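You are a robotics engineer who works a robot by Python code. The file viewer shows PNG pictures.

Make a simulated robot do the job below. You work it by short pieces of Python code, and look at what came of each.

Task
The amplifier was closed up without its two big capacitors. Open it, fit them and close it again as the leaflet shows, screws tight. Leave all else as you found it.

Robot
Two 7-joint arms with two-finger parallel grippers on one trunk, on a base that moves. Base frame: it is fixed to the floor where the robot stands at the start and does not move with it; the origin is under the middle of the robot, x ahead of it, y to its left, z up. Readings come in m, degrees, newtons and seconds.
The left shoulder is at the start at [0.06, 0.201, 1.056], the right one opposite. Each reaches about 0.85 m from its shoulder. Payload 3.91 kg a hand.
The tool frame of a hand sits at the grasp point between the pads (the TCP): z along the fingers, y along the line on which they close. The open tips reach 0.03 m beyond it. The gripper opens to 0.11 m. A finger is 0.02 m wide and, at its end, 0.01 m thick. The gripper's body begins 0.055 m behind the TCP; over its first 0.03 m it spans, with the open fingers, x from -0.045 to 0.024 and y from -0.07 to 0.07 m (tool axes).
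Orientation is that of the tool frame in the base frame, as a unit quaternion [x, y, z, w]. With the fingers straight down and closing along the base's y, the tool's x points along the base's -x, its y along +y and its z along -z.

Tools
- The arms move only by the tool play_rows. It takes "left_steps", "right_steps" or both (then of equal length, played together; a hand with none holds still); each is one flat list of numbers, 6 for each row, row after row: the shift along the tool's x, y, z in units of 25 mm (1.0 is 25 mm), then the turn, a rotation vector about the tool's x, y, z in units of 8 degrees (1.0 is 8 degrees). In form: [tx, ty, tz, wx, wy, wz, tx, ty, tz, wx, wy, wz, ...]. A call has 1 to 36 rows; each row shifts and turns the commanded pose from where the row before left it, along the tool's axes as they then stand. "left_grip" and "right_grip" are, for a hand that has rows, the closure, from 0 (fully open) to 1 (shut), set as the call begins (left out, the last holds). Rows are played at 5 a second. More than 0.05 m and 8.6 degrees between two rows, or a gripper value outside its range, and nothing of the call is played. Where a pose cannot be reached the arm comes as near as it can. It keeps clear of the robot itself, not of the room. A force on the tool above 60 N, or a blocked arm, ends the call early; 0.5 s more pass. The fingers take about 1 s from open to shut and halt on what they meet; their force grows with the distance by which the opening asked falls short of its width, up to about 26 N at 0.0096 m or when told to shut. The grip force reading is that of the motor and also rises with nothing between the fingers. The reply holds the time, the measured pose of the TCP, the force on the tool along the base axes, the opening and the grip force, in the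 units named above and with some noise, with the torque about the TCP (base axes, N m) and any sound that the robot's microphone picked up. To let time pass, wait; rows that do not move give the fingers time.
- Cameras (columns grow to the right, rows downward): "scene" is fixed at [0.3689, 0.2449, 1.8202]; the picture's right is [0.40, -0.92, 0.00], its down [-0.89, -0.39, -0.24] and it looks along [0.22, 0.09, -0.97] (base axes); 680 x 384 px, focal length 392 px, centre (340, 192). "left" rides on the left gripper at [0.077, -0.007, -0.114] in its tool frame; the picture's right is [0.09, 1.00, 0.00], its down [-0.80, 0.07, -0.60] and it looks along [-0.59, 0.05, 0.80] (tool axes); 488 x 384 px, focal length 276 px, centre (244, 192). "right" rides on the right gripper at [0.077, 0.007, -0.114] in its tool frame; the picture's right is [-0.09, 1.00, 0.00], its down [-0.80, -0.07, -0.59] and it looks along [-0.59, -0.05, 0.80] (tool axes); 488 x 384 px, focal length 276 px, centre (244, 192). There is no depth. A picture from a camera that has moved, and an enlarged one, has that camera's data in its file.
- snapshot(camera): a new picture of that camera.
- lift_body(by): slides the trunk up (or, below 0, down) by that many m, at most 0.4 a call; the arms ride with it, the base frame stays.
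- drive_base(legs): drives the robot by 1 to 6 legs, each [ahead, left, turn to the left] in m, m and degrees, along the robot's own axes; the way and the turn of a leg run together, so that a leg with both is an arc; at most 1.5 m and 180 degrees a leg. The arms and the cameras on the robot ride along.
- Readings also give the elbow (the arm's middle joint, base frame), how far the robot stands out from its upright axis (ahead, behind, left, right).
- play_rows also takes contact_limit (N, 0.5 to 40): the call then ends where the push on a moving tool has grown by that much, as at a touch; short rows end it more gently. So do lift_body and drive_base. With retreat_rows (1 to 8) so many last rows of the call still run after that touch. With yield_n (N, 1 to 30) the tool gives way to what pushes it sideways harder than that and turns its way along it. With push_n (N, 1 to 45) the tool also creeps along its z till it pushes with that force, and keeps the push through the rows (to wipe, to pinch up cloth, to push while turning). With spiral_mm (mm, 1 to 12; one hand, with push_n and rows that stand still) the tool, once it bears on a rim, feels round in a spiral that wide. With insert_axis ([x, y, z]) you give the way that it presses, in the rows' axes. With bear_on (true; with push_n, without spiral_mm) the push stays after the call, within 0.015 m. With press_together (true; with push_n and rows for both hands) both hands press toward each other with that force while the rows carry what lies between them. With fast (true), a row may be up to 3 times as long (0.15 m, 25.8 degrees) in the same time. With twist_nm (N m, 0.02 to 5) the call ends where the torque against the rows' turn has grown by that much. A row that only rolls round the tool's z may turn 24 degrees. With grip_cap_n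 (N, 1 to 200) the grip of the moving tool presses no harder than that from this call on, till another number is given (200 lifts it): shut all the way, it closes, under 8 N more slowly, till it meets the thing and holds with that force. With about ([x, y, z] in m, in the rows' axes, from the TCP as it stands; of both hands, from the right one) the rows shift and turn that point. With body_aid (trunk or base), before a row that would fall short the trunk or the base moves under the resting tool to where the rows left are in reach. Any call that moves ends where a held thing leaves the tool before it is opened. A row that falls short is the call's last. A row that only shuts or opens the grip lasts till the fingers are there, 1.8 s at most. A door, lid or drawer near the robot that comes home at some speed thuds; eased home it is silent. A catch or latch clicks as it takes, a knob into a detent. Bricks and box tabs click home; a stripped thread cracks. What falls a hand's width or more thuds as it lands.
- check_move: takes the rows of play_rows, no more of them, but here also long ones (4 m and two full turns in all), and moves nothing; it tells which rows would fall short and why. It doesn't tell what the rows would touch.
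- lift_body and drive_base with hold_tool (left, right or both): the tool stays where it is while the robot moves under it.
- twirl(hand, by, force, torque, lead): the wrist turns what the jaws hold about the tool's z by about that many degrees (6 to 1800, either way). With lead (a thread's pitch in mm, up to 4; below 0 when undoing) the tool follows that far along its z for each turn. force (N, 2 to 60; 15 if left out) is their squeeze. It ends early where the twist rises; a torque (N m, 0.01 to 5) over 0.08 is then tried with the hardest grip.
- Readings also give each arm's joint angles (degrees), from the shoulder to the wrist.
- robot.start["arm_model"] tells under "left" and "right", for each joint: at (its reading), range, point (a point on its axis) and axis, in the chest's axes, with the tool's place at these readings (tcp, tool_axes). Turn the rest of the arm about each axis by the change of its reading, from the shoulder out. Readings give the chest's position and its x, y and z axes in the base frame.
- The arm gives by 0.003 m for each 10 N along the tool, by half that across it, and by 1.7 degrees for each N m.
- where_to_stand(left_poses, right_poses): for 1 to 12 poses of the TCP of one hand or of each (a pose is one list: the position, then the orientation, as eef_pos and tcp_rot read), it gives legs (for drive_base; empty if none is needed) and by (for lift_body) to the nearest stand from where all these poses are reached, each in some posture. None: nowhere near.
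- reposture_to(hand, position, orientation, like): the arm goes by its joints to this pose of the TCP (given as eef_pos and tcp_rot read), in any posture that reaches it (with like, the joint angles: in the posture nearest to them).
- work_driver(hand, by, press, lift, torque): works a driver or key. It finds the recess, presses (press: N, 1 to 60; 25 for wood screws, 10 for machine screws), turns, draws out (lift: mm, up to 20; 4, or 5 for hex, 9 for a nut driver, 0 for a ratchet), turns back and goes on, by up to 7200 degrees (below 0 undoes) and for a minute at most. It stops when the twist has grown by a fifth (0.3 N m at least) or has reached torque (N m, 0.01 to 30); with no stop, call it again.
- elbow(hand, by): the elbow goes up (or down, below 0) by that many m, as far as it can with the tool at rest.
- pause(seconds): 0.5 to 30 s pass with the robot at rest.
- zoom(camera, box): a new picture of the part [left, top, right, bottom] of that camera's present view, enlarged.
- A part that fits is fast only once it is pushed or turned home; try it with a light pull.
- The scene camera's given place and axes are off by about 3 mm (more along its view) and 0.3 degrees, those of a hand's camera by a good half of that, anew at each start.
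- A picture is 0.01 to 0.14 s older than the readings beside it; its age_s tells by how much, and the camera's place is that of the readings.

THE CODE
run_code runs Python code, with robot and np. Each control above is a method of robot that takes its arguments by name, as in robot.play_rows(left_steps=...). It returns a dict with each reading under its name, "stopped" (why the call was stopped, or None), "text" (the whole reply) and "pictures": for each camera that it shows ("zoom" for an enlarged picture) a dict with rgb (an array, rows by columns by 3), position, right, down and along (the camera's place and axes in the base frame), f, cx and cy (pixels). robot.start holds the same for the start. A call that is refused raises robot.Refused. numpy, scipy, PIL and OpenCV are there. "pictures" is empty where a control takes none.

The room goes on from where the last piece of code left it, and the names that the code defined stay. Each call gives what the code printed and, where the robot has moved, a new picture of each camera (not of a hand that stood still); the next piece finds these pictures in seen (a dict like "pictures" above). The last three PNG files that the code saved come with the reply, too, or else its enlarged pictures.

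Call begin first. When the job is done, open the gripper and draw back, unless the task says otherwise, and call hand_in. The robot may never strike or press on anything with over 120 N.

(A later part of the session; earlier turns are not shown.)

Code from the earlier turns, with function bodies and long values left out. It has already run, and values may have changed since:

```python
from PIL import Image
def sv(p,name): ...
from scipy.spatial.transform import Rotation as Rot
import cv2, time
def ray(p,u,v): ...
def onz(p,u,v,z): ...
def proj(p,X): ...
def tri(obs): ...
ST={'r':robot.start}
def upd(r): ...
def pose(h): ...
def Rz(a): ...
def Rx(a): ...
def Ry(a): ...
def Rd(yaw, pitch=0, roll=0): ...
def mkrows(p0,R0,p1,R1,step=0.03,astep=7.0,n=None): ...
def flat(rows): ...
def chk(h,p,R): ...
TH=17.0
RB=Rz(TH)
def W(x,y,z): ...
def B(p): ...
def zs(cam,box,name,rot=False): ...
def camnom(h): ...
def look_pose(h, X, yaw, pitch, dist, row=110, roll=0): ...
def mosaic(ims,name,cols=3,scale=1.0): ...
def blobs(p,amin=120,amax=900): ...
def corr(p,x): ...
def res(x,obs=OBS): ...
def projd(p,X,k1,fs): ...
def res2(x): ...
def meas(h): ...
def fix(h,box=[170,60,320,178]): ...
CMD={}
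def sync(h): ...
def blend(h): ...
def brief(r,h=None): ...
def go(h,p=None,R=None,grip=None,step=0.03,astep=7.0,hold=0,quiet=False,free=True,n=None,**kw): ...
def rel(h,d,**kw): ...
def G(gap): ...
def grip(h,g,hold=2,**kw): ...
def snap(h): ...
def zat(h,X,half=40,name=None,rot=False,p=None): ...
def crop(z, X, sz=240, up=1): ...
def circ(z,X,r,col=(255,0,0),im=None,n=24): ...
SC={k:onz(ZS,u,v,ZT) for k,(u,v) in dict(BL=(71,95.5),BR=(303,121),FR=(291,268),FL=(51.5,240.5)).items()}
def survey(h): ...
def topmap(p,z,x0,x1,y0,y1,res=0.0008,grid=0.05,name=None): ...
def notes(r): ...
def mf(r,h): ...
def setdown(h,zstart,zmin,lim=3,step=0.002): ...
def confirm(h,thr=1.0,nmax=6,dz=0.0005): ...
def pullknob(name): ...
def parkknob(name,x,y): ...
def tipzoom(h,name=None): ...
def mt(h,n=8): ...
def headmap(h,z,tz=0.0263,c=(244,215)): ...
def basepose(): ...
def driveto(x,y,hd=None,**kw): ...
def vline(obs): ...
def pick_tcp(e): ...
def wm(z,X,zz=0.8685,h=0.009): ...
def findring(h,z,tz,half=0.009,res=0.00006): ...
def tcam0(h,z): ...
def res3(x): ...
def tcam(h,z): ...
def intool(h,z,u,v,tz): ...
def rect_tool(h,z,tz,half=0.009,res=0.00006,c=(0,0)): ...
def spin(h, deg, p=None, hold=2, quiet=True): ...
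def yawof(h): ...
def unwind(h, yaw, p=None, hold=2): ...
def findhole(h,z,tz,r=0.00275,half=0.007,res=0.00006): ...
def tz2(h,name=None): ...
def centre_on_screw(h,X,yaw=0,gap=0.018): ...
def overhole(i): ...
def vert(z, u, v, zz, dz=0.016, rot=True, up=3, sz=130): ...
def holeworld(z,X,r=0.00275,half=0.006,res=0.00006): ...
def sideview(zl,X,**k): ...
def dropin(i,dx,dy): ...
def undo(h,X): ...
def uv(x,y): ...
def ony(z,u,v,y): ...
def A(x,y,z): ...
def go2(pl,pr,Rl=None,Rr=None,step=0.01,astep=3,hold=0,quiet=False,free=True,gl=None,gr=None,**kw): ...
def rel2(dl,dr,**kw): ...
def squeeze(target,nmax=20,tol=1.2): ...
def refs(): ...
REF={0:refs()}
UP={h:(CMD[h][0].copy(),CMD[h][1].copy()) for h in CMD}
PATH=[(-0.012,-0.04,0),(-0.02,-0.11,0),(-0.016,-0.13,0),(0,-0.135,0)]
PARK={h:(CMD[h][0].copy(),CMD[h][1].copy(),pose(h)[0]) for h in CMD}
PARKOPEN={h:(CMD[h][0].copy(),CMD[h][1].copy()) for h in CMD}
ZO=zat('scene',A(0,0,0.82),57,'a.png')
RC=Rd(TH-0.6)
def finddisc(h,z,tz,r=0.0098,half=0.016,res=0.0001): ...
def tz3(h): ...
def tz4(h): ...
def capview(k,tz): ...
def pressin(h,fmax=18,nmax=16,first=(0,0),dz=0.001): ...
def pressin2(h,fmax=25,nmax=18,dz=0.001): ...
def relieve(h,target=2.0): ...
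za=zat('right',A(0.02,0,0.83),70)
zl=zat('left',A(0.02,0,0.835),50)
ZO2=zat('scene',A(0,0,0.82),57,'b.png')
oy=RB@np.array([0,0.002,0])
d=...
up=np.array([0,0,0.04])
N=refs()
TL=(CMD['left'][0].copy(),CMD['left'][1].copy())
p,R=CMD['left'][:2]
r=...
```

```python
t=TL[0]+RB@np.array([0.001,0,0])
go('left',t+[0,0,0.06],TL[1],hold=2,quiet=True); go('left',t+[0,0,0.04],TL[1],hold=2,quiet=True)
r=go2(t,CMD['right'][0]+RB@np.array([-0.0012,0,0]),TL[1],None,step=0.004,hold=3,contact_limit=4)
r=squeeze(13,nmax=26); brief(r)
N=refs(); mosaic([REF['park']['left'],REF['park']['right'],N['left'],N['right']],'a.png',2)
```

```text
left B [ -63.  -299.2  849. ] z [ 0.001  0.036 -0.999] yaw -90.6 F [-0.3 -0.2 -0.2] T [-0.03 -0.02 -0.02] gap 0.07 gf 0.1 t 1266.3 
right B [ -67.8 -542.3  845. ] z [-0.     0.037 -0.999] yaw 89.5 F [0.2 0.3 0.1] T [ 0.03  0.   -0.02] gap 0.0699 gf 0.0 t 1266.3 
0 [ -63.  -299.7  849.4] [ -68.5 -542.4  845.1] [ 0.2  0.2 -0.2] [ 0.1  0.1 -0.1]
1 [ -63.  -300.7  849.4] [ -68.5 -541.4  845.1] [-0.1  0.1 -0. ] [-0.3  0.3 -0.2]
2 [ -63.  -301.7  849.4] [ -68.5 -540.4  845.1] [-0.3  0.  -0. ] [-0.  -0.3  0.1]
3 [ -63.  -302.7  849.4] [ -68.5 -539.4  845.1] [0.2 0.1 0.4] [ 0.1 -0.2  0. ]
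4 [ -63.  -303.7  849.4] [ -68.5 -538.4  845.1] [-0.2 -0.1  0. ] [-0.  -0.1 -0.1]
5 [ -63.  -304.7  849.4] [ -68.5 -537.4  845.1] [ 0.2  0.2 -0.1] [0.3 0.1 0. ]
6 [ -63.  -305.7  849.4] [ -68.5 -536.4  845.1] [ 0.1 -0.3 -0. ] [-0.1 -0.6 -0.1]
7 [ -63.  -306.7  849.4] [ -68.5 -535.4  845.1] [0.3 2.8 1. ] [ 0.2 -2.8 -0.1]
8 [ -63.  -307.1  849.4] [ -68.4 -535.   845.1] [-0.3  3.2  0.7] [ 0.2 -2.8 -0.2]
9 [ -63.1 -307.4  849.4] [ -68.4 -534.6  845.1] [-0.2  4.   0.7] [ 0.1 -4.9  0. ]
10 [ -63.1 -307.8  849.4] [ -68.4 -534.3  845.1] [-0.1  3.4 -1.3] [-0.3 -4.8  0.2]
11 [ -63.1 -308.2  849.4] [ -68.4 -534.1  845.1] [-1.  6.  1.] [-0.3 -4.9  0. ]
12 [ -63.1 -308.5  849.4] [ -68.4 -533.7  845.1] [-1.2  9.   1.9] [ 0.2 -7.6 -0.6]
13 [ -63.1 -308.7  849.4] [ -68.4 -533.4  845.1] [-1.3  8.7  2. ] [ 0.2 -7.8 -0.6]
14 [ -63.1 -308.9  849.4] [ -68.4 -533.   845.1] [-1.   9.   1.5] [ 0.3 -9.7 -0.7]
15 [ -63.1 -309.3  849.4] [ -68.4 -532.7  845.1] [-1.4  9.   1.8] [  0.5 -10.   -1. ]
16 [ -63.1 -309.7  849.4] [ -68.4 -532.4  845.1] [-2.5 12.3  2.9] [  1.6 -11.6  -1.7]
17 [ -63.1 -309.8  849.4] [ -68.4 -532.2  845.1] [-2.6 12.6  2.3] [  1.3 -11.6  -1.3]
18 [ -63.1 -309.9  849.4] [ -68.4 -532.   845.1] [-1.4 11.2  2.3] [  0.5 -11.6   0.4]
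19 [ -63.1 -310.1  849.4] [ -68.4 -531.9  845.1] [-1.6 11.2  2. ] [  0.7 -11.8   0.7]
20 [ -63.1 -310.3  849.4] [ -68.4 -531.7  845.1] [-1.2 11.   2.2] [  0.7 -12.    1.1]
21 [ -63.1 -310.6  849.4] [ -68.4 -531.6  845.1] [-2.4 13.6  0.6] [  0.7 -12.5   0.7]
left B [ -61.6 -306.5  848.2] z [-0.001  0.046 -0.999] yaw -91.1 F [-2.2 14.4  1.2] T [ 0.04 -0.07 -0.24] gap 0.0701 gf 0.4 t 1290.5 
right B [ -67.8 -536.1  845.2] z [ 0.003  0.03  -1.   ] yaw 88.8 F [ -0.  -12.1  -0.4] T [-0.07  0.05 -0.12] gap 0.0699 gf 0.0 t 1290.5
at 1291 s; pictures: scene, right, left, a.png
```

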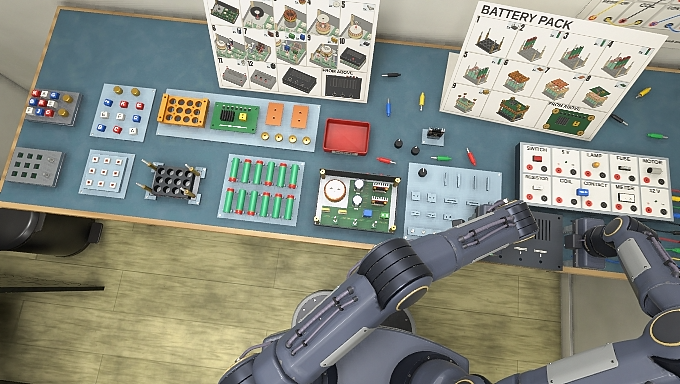

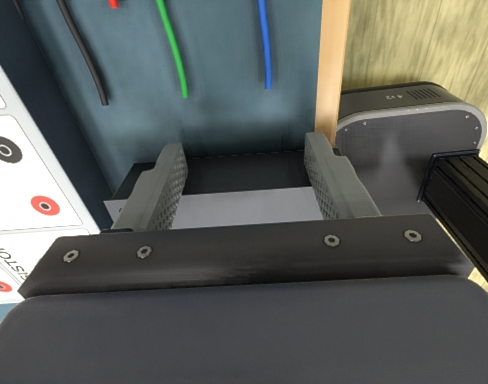

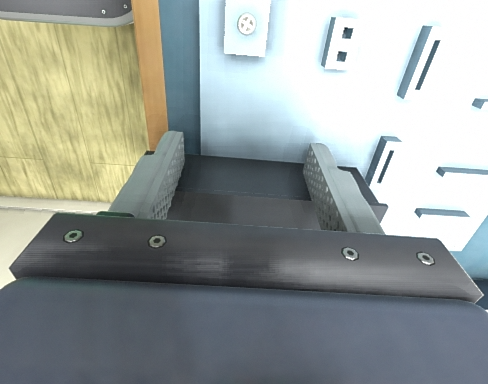

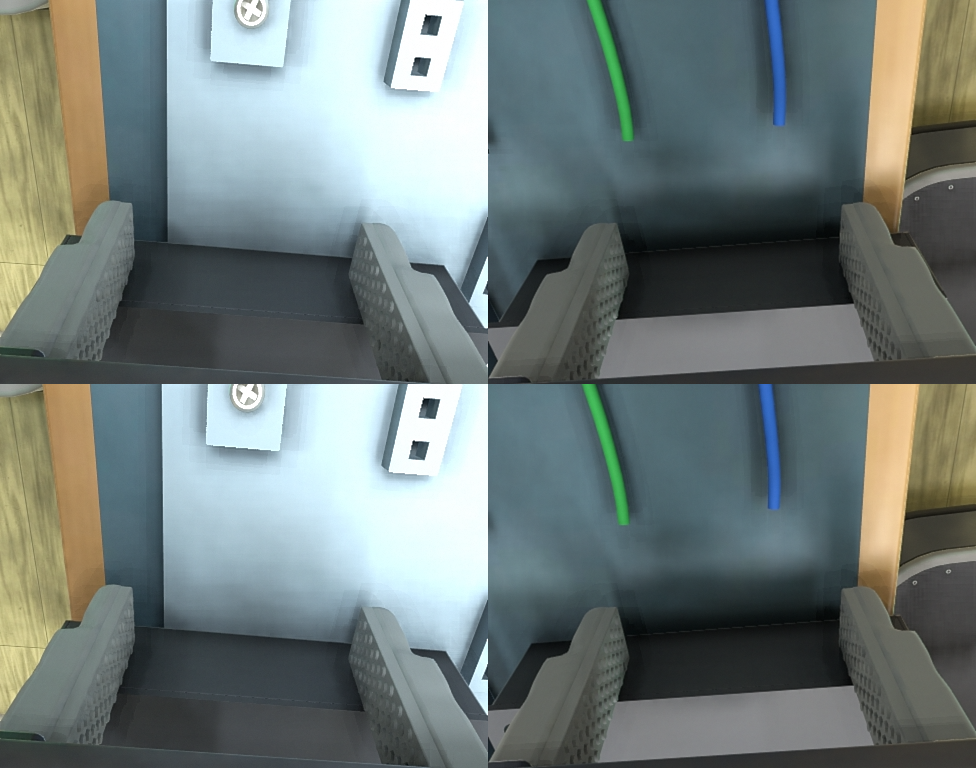

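```python
r=rel2((0,-0.0003,0.012),(0,0.0003,0.012),step=0.002,hold=4,free=False,quiet=True); print(mf(r,'left'),mf(r,'right'))
OFF={'left':RB@np.array([0.0012,0,-0.0005]),'right':RB@np.array([-0.0016,0,0.0003])}
tot=RB@np.sum(PATH,0)
ok=mf(r,'left')[1]>9 and mf(r,'left')[2]+mf(r,'right')[2]<-2
if ok:
    r=go2(UP['left'][0]+tot+OFF['left'],UP['right'][0]+tot+OFF['right'],UP['left'][1],UP['right'][1],step=0.005,hold=4,free=False); print(mf(r,'left'),mf(r,'right'))
    for d in PATH[::-1]:
        if r['stopped'] or mf(r,'left')[1]<8: break
        d=-np.array(d); r=rel2(d,d,step=0.007,hold=3,free=False,quiet=True); print(mf(r,'left'),mf(r,'right'),B(pose('left')[0]),B(pose('right')[0]))
    N=refs(); mosaic([REF[80]['left'],REF[80]['right'],N['left'],N['right']],'a.png',2)
```

```text
[-0.5742 12.6925 -0.92  ] [  0.8239 -12.5597  -2.05  ]
left B [ -58.1 -306.5  945.9] z [ 0.001  0.016 -1.   ] yaw -91.0 F [-1.5 13.5 -1.4] T [ 0.11 -0.01 -0.32] gap 0.0701 gf 0.6 t 1297.5 
right B [ -64.4 -535.3  947.3] z [-0.003 -0.01  -1.   ] yaw 89.0 F [  1.9 -14.1  -1.5] T [-0.12  0.03 -0.12] gap 0.07 gf 0.2 t 1297.5 
[-1.5729 13.2906 -1.56  ] [  1.6194 -13.378   -1.31  ]
[-0.8623 15.102  -1.83  ] [  0.8541 -15.0263  -1.34  ] [-0.0596 -0.1707  0.9442] [-0.065  -0.4018  0.9481]
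[-0.5108 13.8233 -1.77  ] [  0.7811 -14.1361  -1.4   ] [-0.0421 -0.0392  0.9456] [-0.0492 -0.2696  0.9478]
[-0.5278 11.8522 -1.84  ] [  0.161  -11.4786  -1.02  ] [-0.0225  0.0708  0.9449] [-0.0269 -0.1587  0.9471]
[ 0.2136 11.6778 -1.67  ] [ -0.4449 -11.4084  -1.59  ] [-0.0115  0.1107  0.9453] [-0.0155 -0.1187  0.9478]
at 1313 s; pictures: scene, right, left, a.png
```

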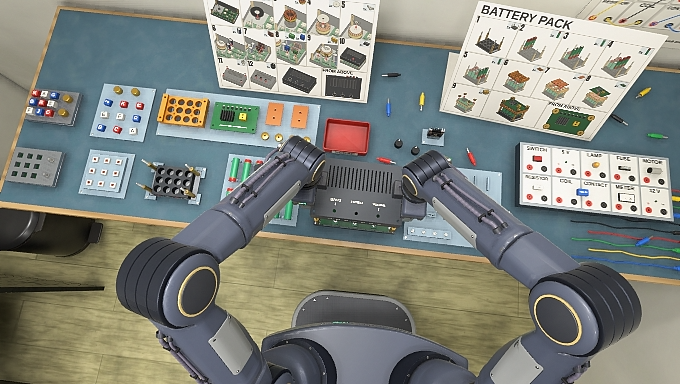

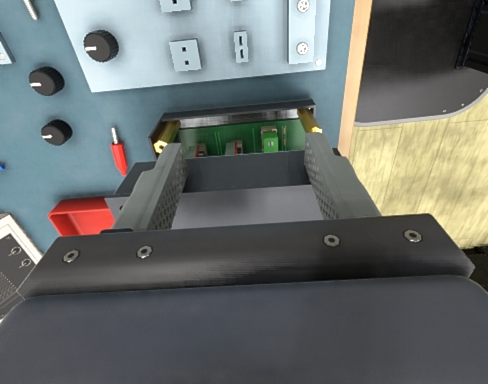

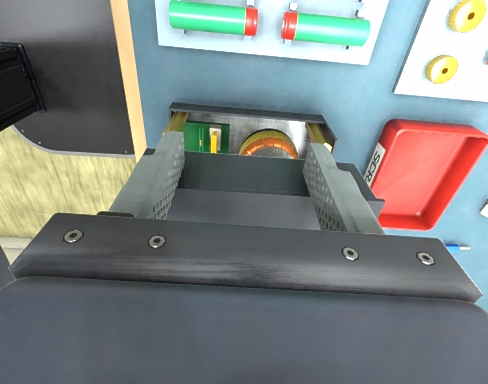

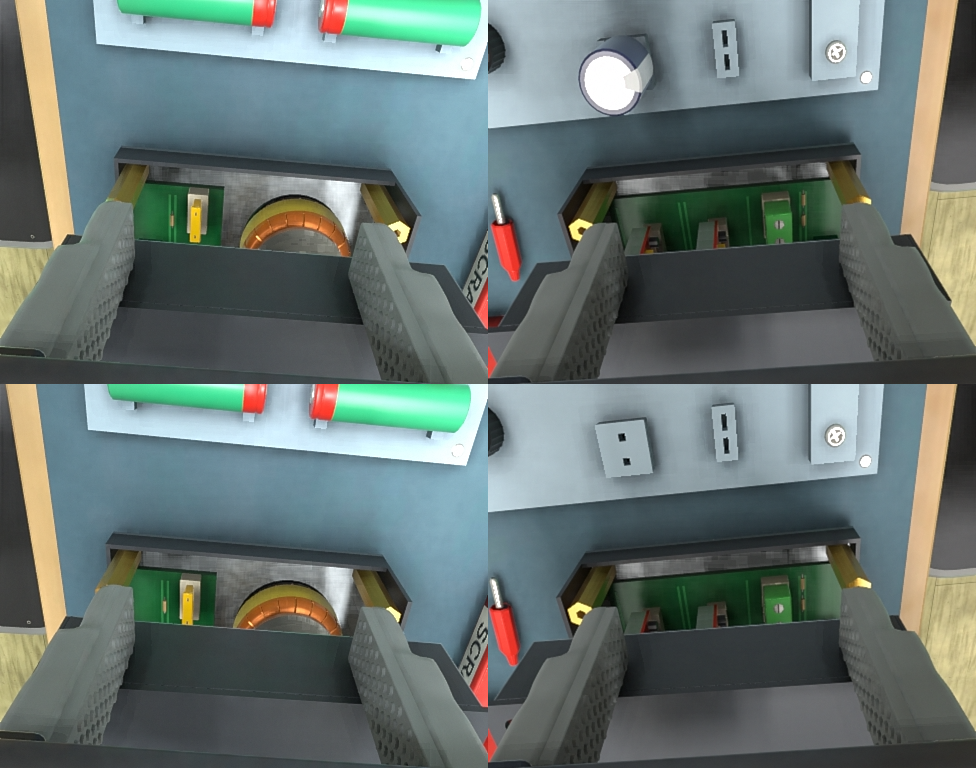

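```python
def wallrect(h,z,res=0.00025,xw=-0.0102):
    z=tcam(h,z); ys=np.arange(-0.085,0.085,res); zs=np.arange(-0.005,0.125,res)
    Z,Y=np.meshgrid(zs,ys,indexing='ij'); P=np.stack([np.full_like(Y,xw),Y,Z],-1)
    d=P-z['position']; a=d@z['along']
    u=z['cx']+z['f']*(d@z['right'])/a-0.5; v=z['cy']+z['f']*(d@z['down'])/a-0.5
    im=cv2.remap(np.asarray(z['rgb']).astype(np.uint8),u.astype(np.float32),v.astype(np.float32),cv2.INTER_CUBIC)
    im=(255*(im/255.)**0.6).astype(np.uint8)
    for zz in np.arange(0,0.125,0.01):
        i=int(round((zz+0.005)/res)); cv2.line(im,(330,i),(350,i),(255,255,0),1); cv2.putText(im,'%d'%round(zz*1000),(352,i+4),0,0.35,(255,255,0),1)
    return im
def refs2(): return {h:robot.zoom(camera=h,box=[125,70,365,232])['pictures']['zoom'] for h in ('left','right')}
r=rel2((-0.0015,0,-0.027),(0,0,-0.025),step=0.003,hold=4,free=False); print(mf(r,'left'),mf(r,'right'))
N=refs2()
mosaic([wallrect(h,REF[60][h]) for h in ('left','right')]+[wallrect(h,N[h]) for h in ('left','right')],'a.png',2)
mosaic([wallrect(h,REF[0][h]) for h in ('left','right')],'b.png',2)
```

```text
left B [ -9.7 111.7 919.4] z [-0.     0.007 -1.   ] yaw -90.5 F [-0.2 10.6 -1.5] T [ 0.1  -0.02 -0.08] gap 0.0698 gf 0.1 t 1315.4 
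right B [ -17.1 -118.7  922.8] z [-0.007 -0.01  -1.   ] yaw 89.4 F [ -0.  -11.3  -0.7] T [-0.12  0.03  0.15] gap 0.07 gf 0.7 t 1315.4 
[ 0.5716 11.2756 -1.76  ] [ -0.354  -10.8715  -1.67  ]
at 1315 s; pictures: scene, right, left, a.png, b.png
```

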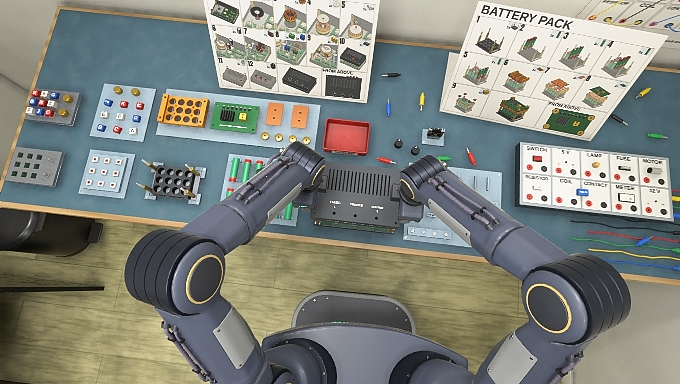

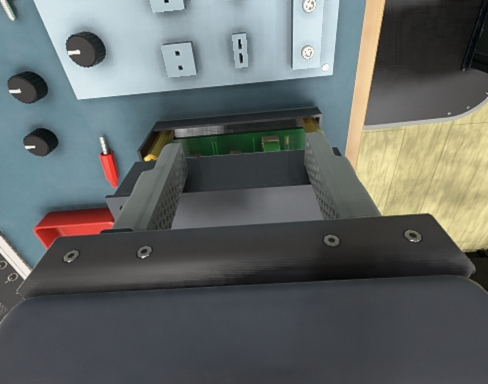

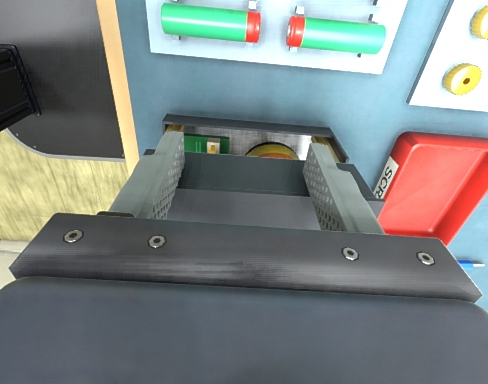

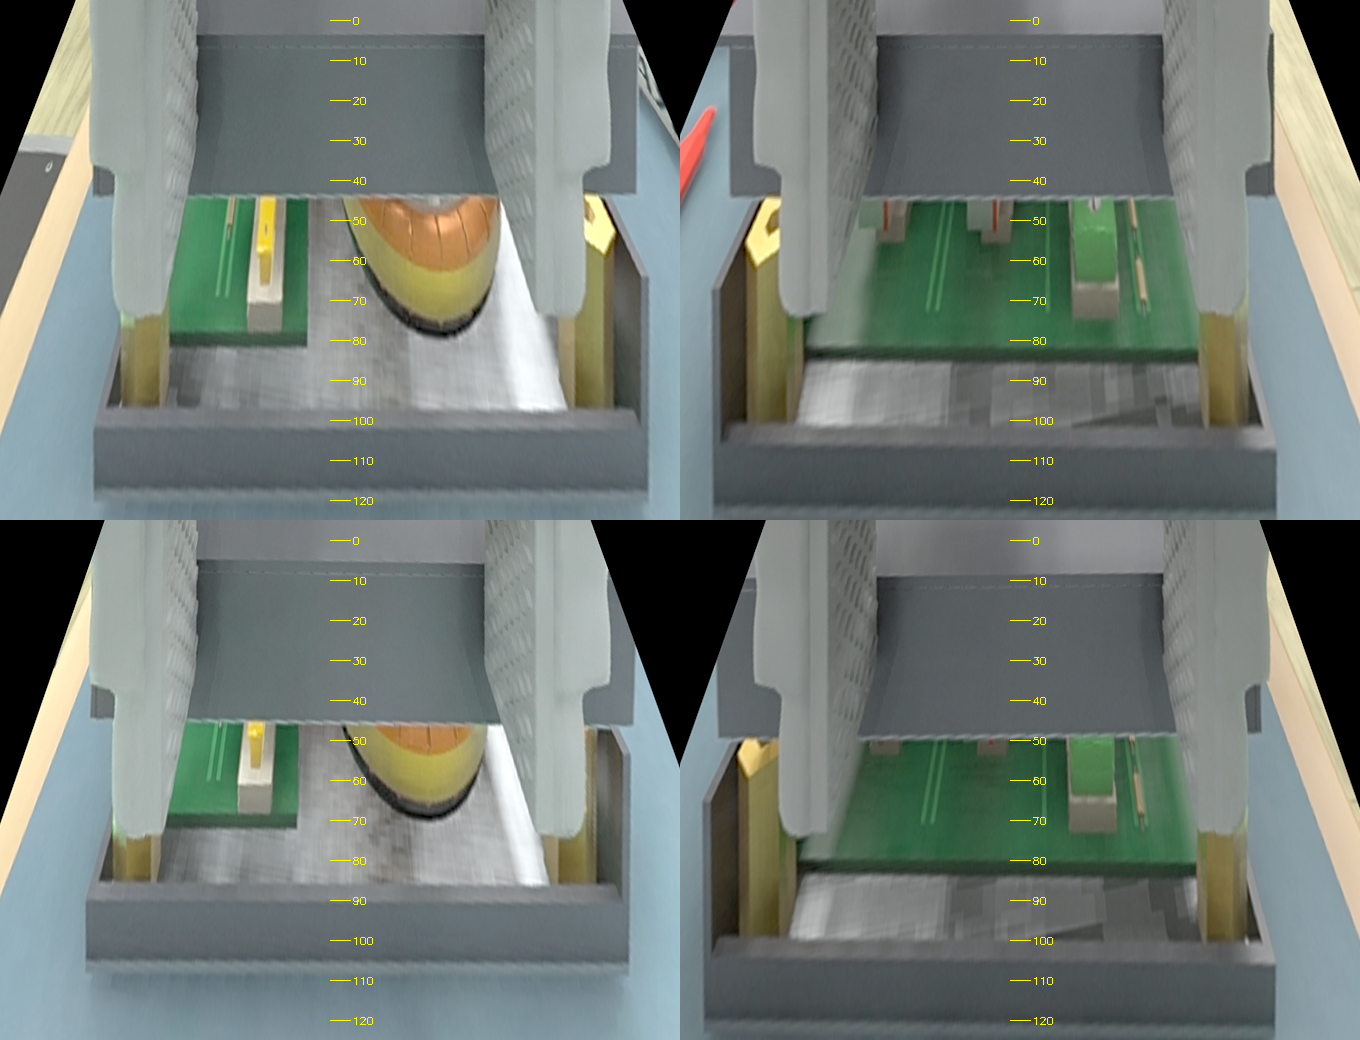

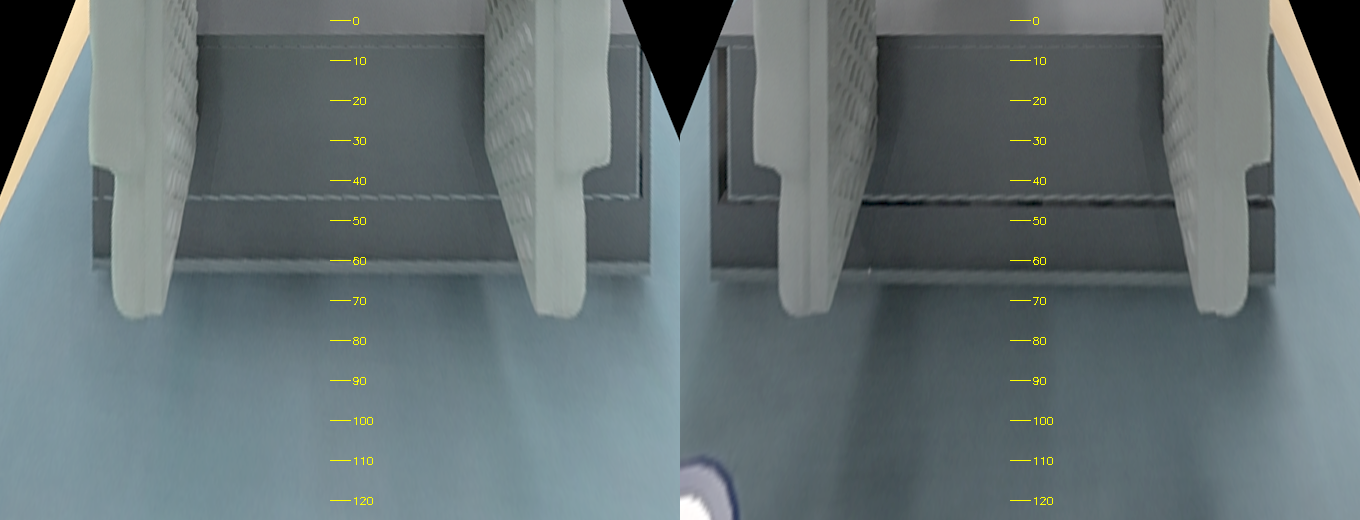

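```python
r=rel2((-0.0029,-0.0024,-0.005),(-0.0029,-0.0019,-0.005),step=0.002,hold=4,free=False); print(mf(r,'left'),mf(r,'right'))
N=refs2(); mosaic([wallrect(h,N[h]) for h in ('left','right')],'a.png',2)
```

```text
left B [-15.1 110.3 914.1] z [ 0.001  0.008 -1.   ] yaw -90.6 F [ 0.1 11.3 -0.8] T [ 0.11 -0.03 -0.15] gap 0.0698 gf 0.0 t 1317.1 
right B [ -19.  -119.2  919.6] z [-0.005 -0.011 -1.   ] yaw 89.3 F [ -0.5 -12.6  -1.1] T [-0.13  0.04  0.14] gap 0.07 gf 0.5 t 1317.1 
[-0.0531 11.5921 -1.56  ] [  0.1658 -11.6683  -1.75  ]
at 1317 s; pictures: scene, right, left, a.png
```

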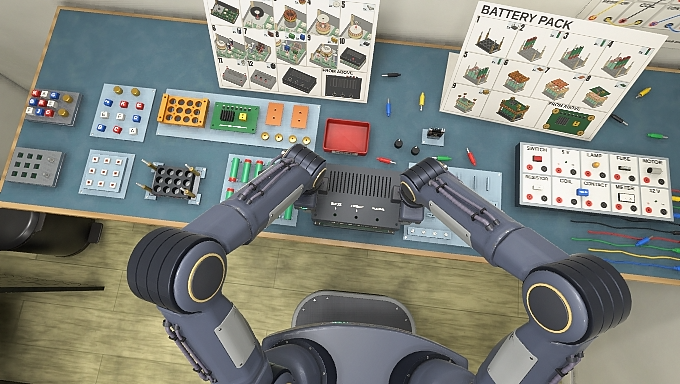

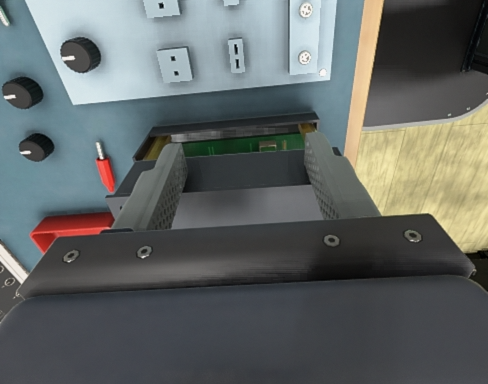

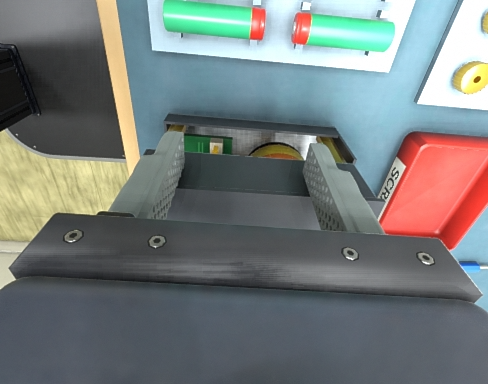

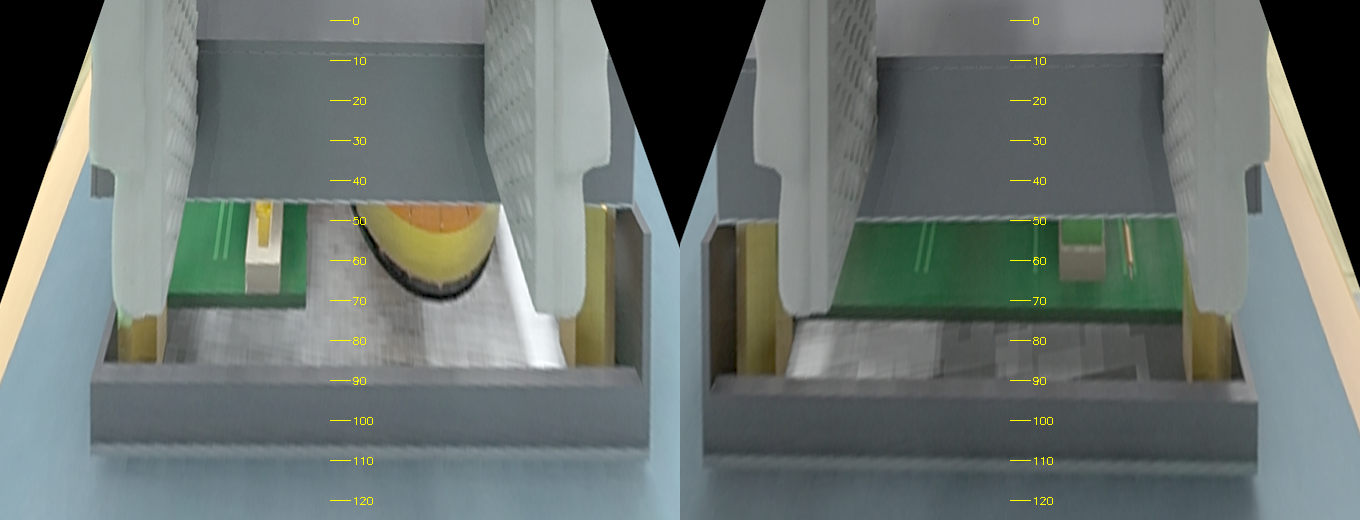

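```python
r=rel2((0,0.0005,-0.002),(0,0.0005,-0.002),step=0.002,hold=3,free=False,quiet=True)
for i in range(8):
    r=rel2((0,0,-0.003),(0,0,-0.003),step=0.001,hold=3,free=False,quiet=True); fl,fr=mf(r,'left'),mf(r,'right')
    print(np.round(fl,1),np.round(fr,1),np.round(B(pose('left')[0])*1000,1),np.round(B(pose('right')[0])*1000,1))
    if fl[2]+fr[2]>-1.0: break
N=refs2(); mosaic([wallrect(h,N[h]) for h in ('left','right')],'a.png',2)
zat('scene',A(-0.05,0,0.88),57,'b.png');
```

```text
[ 1.2 12.6 -1.8] [ -0.9 -12.6  -1.7] [-15.7 109.6 908.6] [ -18.1 -120.   912.7]
[ 0.7 12.1 -1.6] [ -0.9 -12.1  -1.7] [-13.5 109.8 905.7] [ -18.8 -121.1  910.1]
[ 1.3 12.9 -1.6] [ -0.9 -12.6  -1.6] [-14.2 109.5 903. ] [ -17.8 -119.4  906.2]
[ 0.5 12.4 -1.4] [ -0.4 -12.8  -1.4] [-14.3 110.2 900.1] [ -19.5 -120.2  902.1]
[-0.4 12.1 -1.8] [ -0.2 -12.1  -1.5] [-14.7 109.9 897.1] [ -18.8 -119.4  899.5]
[ 1.1 12.7 -1.5] [ -1.  -12.8  -1.7] [-13.2 108.9 893.1] [ -19.3 -121.8  895.3]
[ 1.2 11.1 -1.3] [ -0.9 -11.5  -1.6] [-15.1 109.  891. ] [ -18.3 -119.7  892.8]
[ 0.9 11.1 -1.8] [ -0.8 -11.3  -1.4] [-14.4 108.6 888.6] [ -17.8 -120.4  891.1]
at 1329 s; pictures: scene, right, left, a.png, b.png
```

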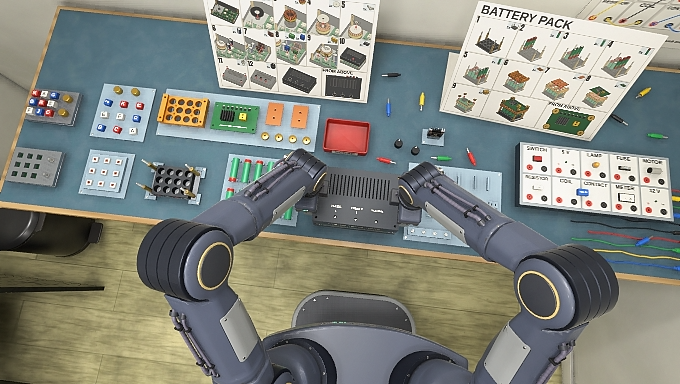

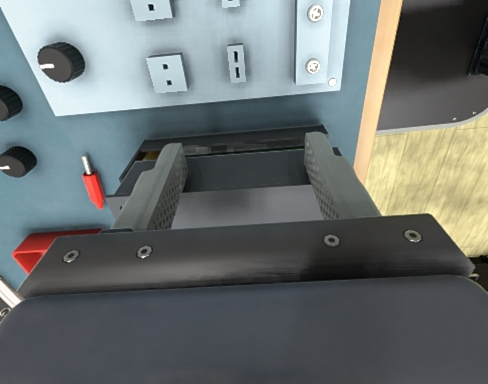

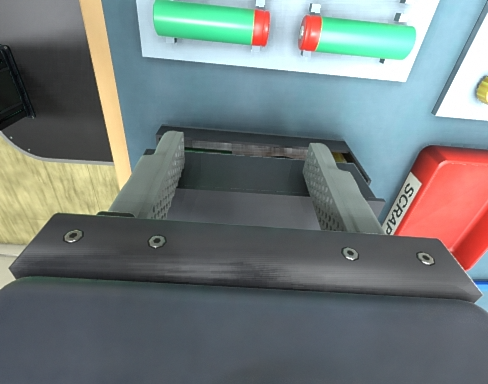

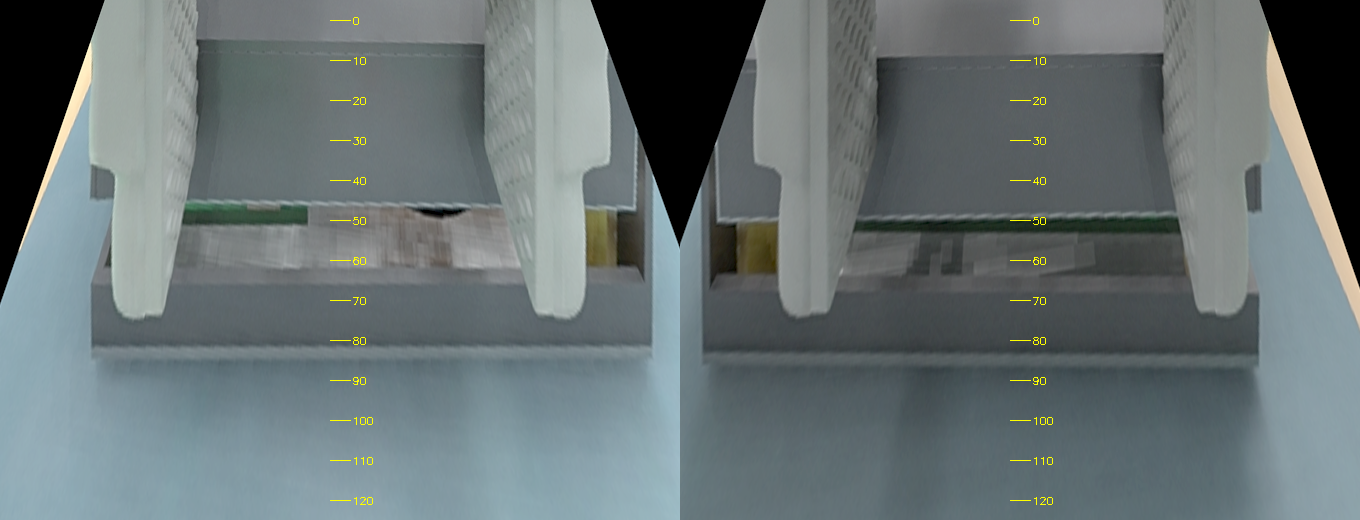

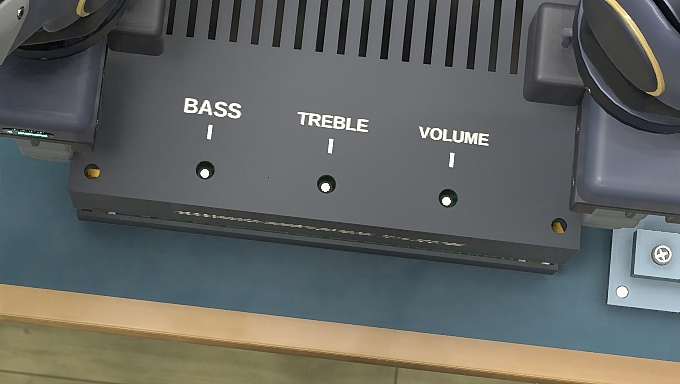

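```python
r=rel2((0,0.0003,0),(0,0.0005,0),hold=2,free=False,quiet=True)
fl=fr=np.array([0,0,-1.5])
for i in range(22):
    zl_=pose('left')[0][2]; dz=0.002 if zl_>0.873 else 0.001
    r=rel2((0,0,-dz if fl[2]<0.5 else 0),(0,0,-dz if fr[2]<0.5 else 0),step=0.001,hold=3,free=False,quiet=True); fl,fr=mf(r,'left'),mf(r,'right')
    print(np.round(fl,1),np.round(fr,1),np.round(B(pose('left')[0])*1000,1),np.round(B(pose('right')[0])*1000,1))
    if fl[2]>0.5 and fr[2]>0.5: break
N=refs2(); mosaic([wallrect(h,N[h]) for h in ('left','right')],'a.png',2)
zat('scene',A(-0.05,0,0.88),57,'b.png');
```

```text
[ 1.3 12.5 -1.2] [ -0.9 -12.1  -1.9] [-15.8 110.5 885.7] [ -18.6 -119.6  888.4]
[ 0.4 12.3 -1.6] [ -0.3 -12.3  -1.4] [-13.7 110.2 884. ] [ -19.3 -120.5  887.1]
[ 0.1 12.4 -1.6] [ -0.2 -12.2  -1.6] [-14.4 109.8 882.3] [ -19.2 -119.7  884.2]
[ 1.1 12.2 -1.6] [ -0.6 -12.   -1.2] [-14.3 110.1 879.9] [ -18.2 -120.   883.7]
[ 1.5 11.5 -1.6] [ -1.  -11.2  -1.6] [-14.9 110.4 878.7] [ -18.  -120.2  880.9]
[ 1.2 11.4 -2. ] [ -0.8 -11.1  -1.4] [-14.8 110.2 875.8] [ -17.7 -120.2  877.8]
[ 1.  12.3 -1.4] [ -0.9 -12.7  -1.5] [-13.8 109.1 872.6] [ -19.  -119.   875.7]
[ 0.8 12.3 -1.6] [ -0.9 -12.1  -1.8] [-15.2 109.4 871.9] [ -17.8 -119.7  875.4]
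[ 0.9 12.6 -1.6] [ -1.3 -12.4  -1.4] [-14.9 110.5 872.1] [ -19.1 -119.   874.4]
[ 0.6 12.6 -1.4] [ -0.9 -12.1  -1.5] [-14.1 111.1 871.1] [ -18.7 -118.6  873.9]
[ 0.9 13.3 -0.9] [ -1.5 -12.5   1. ] [-12.9 110.3 871.5] [ -16.9 -120.1  873.6]
[ 0.5 12.4  1.2] [ -1.4 -12.4  -0.8] [-14.8 109.1 868.9] [ -16.9 -120.1  873.1]
[ 0.5 12.  -0. ] [ -0.3 -11.9   0.2] [-14.8 109.1 868.5] [ -18.1 -120.1  872.7]
[ 0.7 11.9  1.7] [  0.  -11.6   0.6] [-14.3 110.  868.8] [ -18.3 -120.   872.4]
at 1343 s; pictures: scene, right, left, a.png, b.png
```

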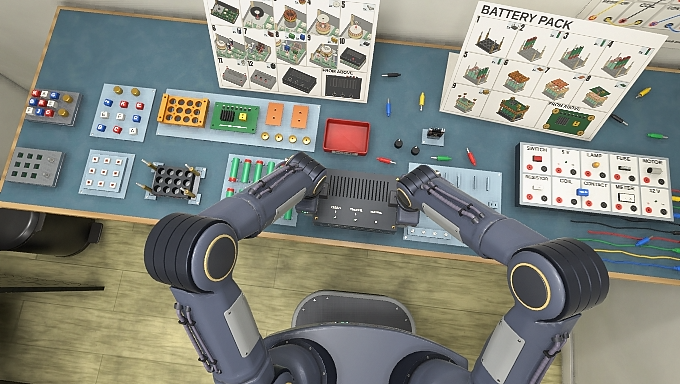

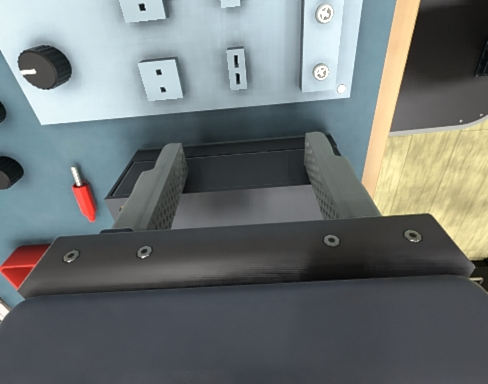

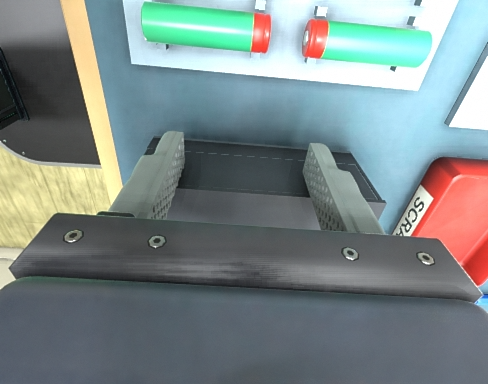

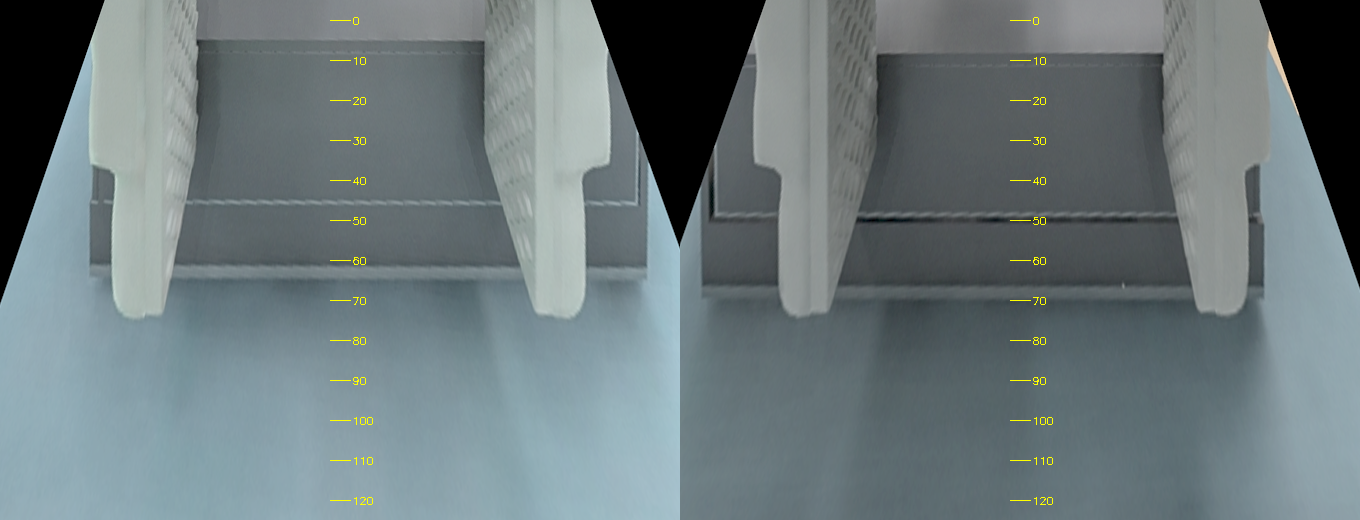

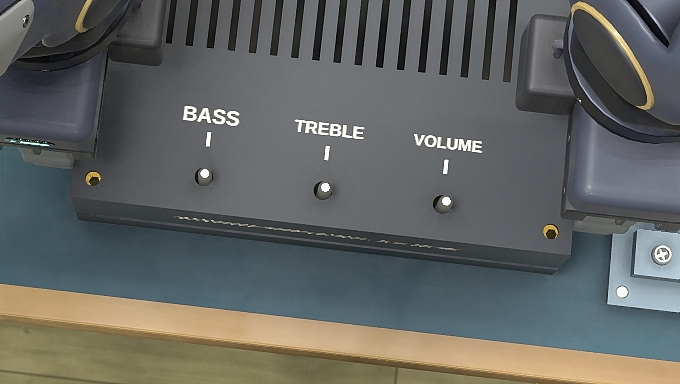

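```python
r=rel2((0,0,0.0016),(0,0,0.0016),hold=3,free=False,quiet=True); print(mf(r,'left'),mf(r,'right'))
r=rel2((-0.0006,-0.0004,0),(-0.0007,-0.0004,0),hold=3,free=False,quiet=True); print(mf(r,'left'),mf(r,'right'))
r=rel2((0,0,-0.0016),(0,0,-0.0016),hold=3,free=False,quiet=True); print(mf(r,'left'),mf(r,'right'))
N=refs2(); mosaic([wallrect(h,N[h])[:320] for h in ('left','right')],'a.png',2)
zat('scene',A(-0.05,0,0.88),57,'b.png');
```

```text
[ 0.5398 11.7872 -1.45  ] [ -0.4373 -11.965   -0.47  ]
[ 1.2484 11.9157 -1.85  ] [ -1.1416 -12.0111  -0.76  ]
[ 1.0812 13.2843  0.97  ] [ -0.3211 -12.8161   1.34  ]
at 1346 s; pictures: scene, a.png, b.png
```

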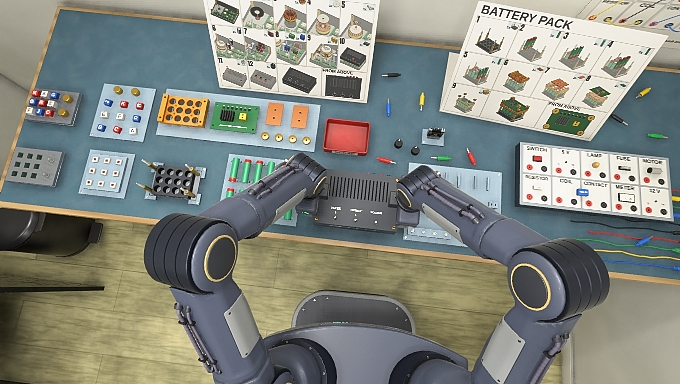

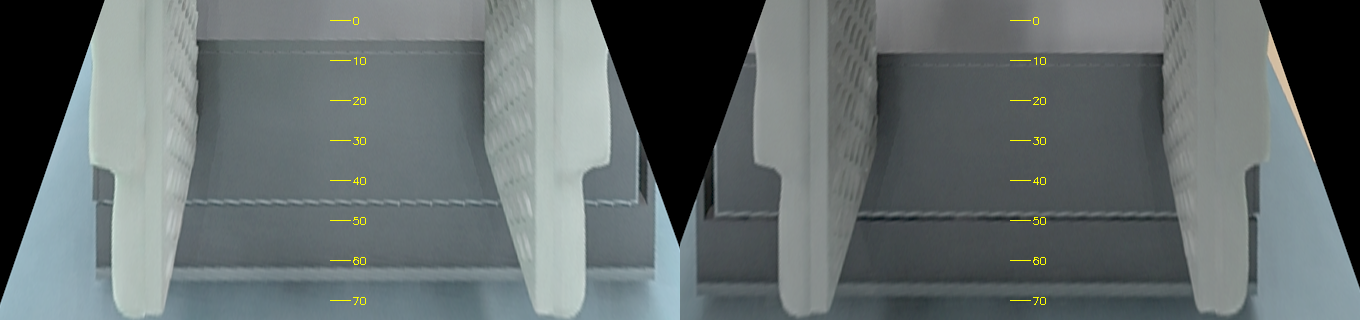

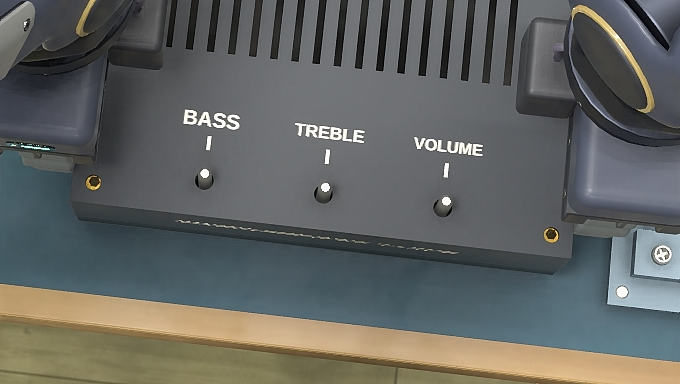

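```python
def corneroff(N):
    out={}
    for h,(rc,rb,c0,c1) in dict(left=((172,195),(215,255),78,108),right=((188,208),(230,275),570,596)).items():
        g=cv2.cvtColor(wallrect(h,N[h]),cv2.COLOR_RGB2GRAY).astype(float); e=[]
        for r0,r1 in (rc,rb):
            pr=g[r0:r1,c0:c1].mean(0); d=np.diff(pr)*(-1 if h=='left' else 1); k=d.argmax(); w=np.clip(d[max(0,k-2):k+3],0,None); e.append(c0+(w*np.arange(max(0,k-2),max(0,k-2)+len(w))).sum()/w.sum())
        out[h]=(e[0]-e[1])/4*(1 if h=='left' else -1)
    return out
print('home',corneroff(REF[0]),'now',corneroff(N))
r=rel2((0,0,0.0006),(0,0,0.0006),hold=3,free=False,quiet=True)
for i in range(10):
    o=corneroff(refs2()); print({k:round(v,2) for k,v in o.items()},np.round(mf(r,'left'),1),np.round(mf(r,'right'),1))
    if max(abs(v) for v in o.values())<0.3: break
    d={k:(0 if abs(v)<0.2 else -np.sign(v)*0.00025) for k,v in o.items()}
    r=rel2((d['left'],0,0),(d['right'],0,0),hold=3,free=False,quiet=True)
N=refs2(); mosaic([wallrect(h,N[h])[:320] for h in ('left','right')],'a.png',2)
```

```text
home {'left': np.float64(0.037559060423969726), 'right': np.float64(0.22758839089453886)} now {'left': np.float64(-0.7646700853071948), 'right': np.float64(-0.55927892946724)}
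{'left': np.float64(-0.76), 'right': np.float64(-0.55)} [ 1.  13.2  0.5] [ -0.  -12.8   1.1]
{'left': np.float64(-0.77), 'right': np.float64(-0.56)} [ 0.9 13.5  0.8] [ -0.7 -12.3   1.1]
{'left': np.float64(-0.05), 'right': np.float64(-0.12)} [ 0.8 13.4 -1.1] [ -1.3 -12.7   1.9]
at 1349 s; pictures: scene, a.png
```

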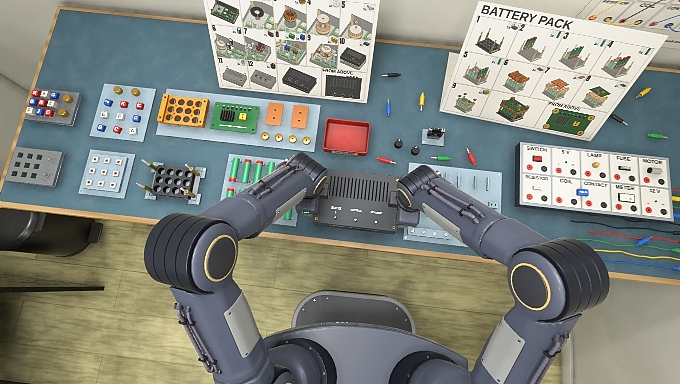

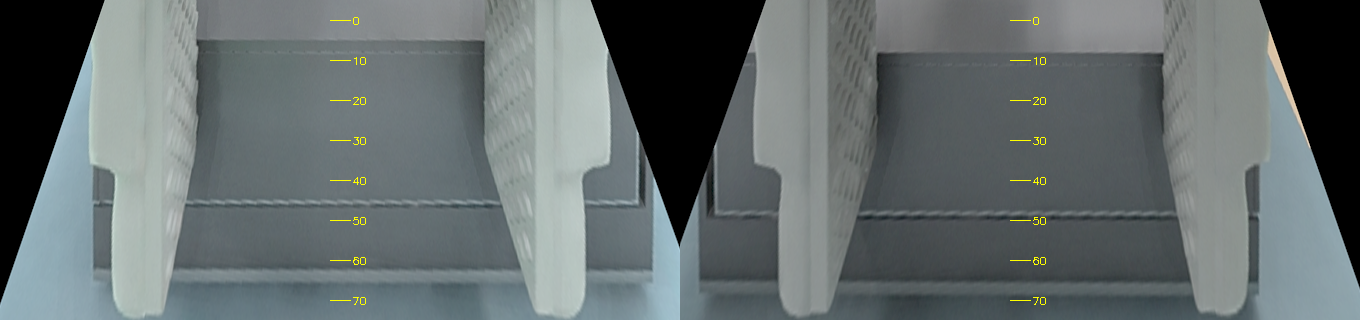

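```python
for i in range(14):
    fl,fr=mf(r,'left'),mf(r,'right'); a,b=fl[1],-fr[1]
    if a<0.8 and b<0.8: break
    dl=np.clip(0.0006+(a-b)*0.0002,0.0001,0.001); dr=np.clip(0.0006+(b-a)*0.0002,0.0001,0.001)
    r=rel2((0,dl,0),(0,-dr,0),hold=3,free=False,quiet=True)
print(i,mf(r,'left'),mf(r,'right'))
r=rel2((0,0.004,0),(0,-0.004,0),step=0.002,hold=2,free=False,quiet=True)
N=refs2(); mosaic([wallrect(h,N[h])[:320] for h in ('left','right')],'a.png',2)
r=rel2((0,0,0.07),(0,0,0.07),step=0.01,hold=1,quiet=True)
go('left',W(-0.10,0.28,0.98),Rd(TH-70,20),grip=0,quiet=True)
go('right',W(0.0,-0.1,0.97),Rd(TH),grip=0,quiet=True)
ims=[]
for k in ['FR','BR','BL','FL']:
    X=np.array([*SC[k][:2],0.865])
    p,R=look_pose('right',X,TH,-14,0.20,75); 
    go('right',p,R,hold=2,quiet=True); z=zat('right',X,41); b=B(X)
    ims.append(topmap(z,0.865,b[0]-0.01,b[0]+0.01,b[1]-0.01,b[1]+0.01,res=0.00006,grid=0)); print(k,B(z['position'])-b)
mosaic(ims,'b.png',4)
```

```text
9 [ 0.3783 -0.1993 -0.14  ] [-0.0426 -0.4471  0.04  ]
FR [-0.0011  0.0063  0.1987]
BR [0.0003 0.0053 0.1999]
!! off right [ 12.5313 -40.11    -2.2421] [ 0.1124 -0.157   0.2149]
   | right hand out of reach, approached as far as the arm can: row 6 (row 6: joint 4 at its end (1 is at the shoulder); short by 0.015 m and 0.0 degrees)
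BL [-0.0009 -0.0368  0.1988]
FL [-0.0022  0.005   0.2027]
at 1372 s; pictures: scene, right, left, a.png, b.png
```

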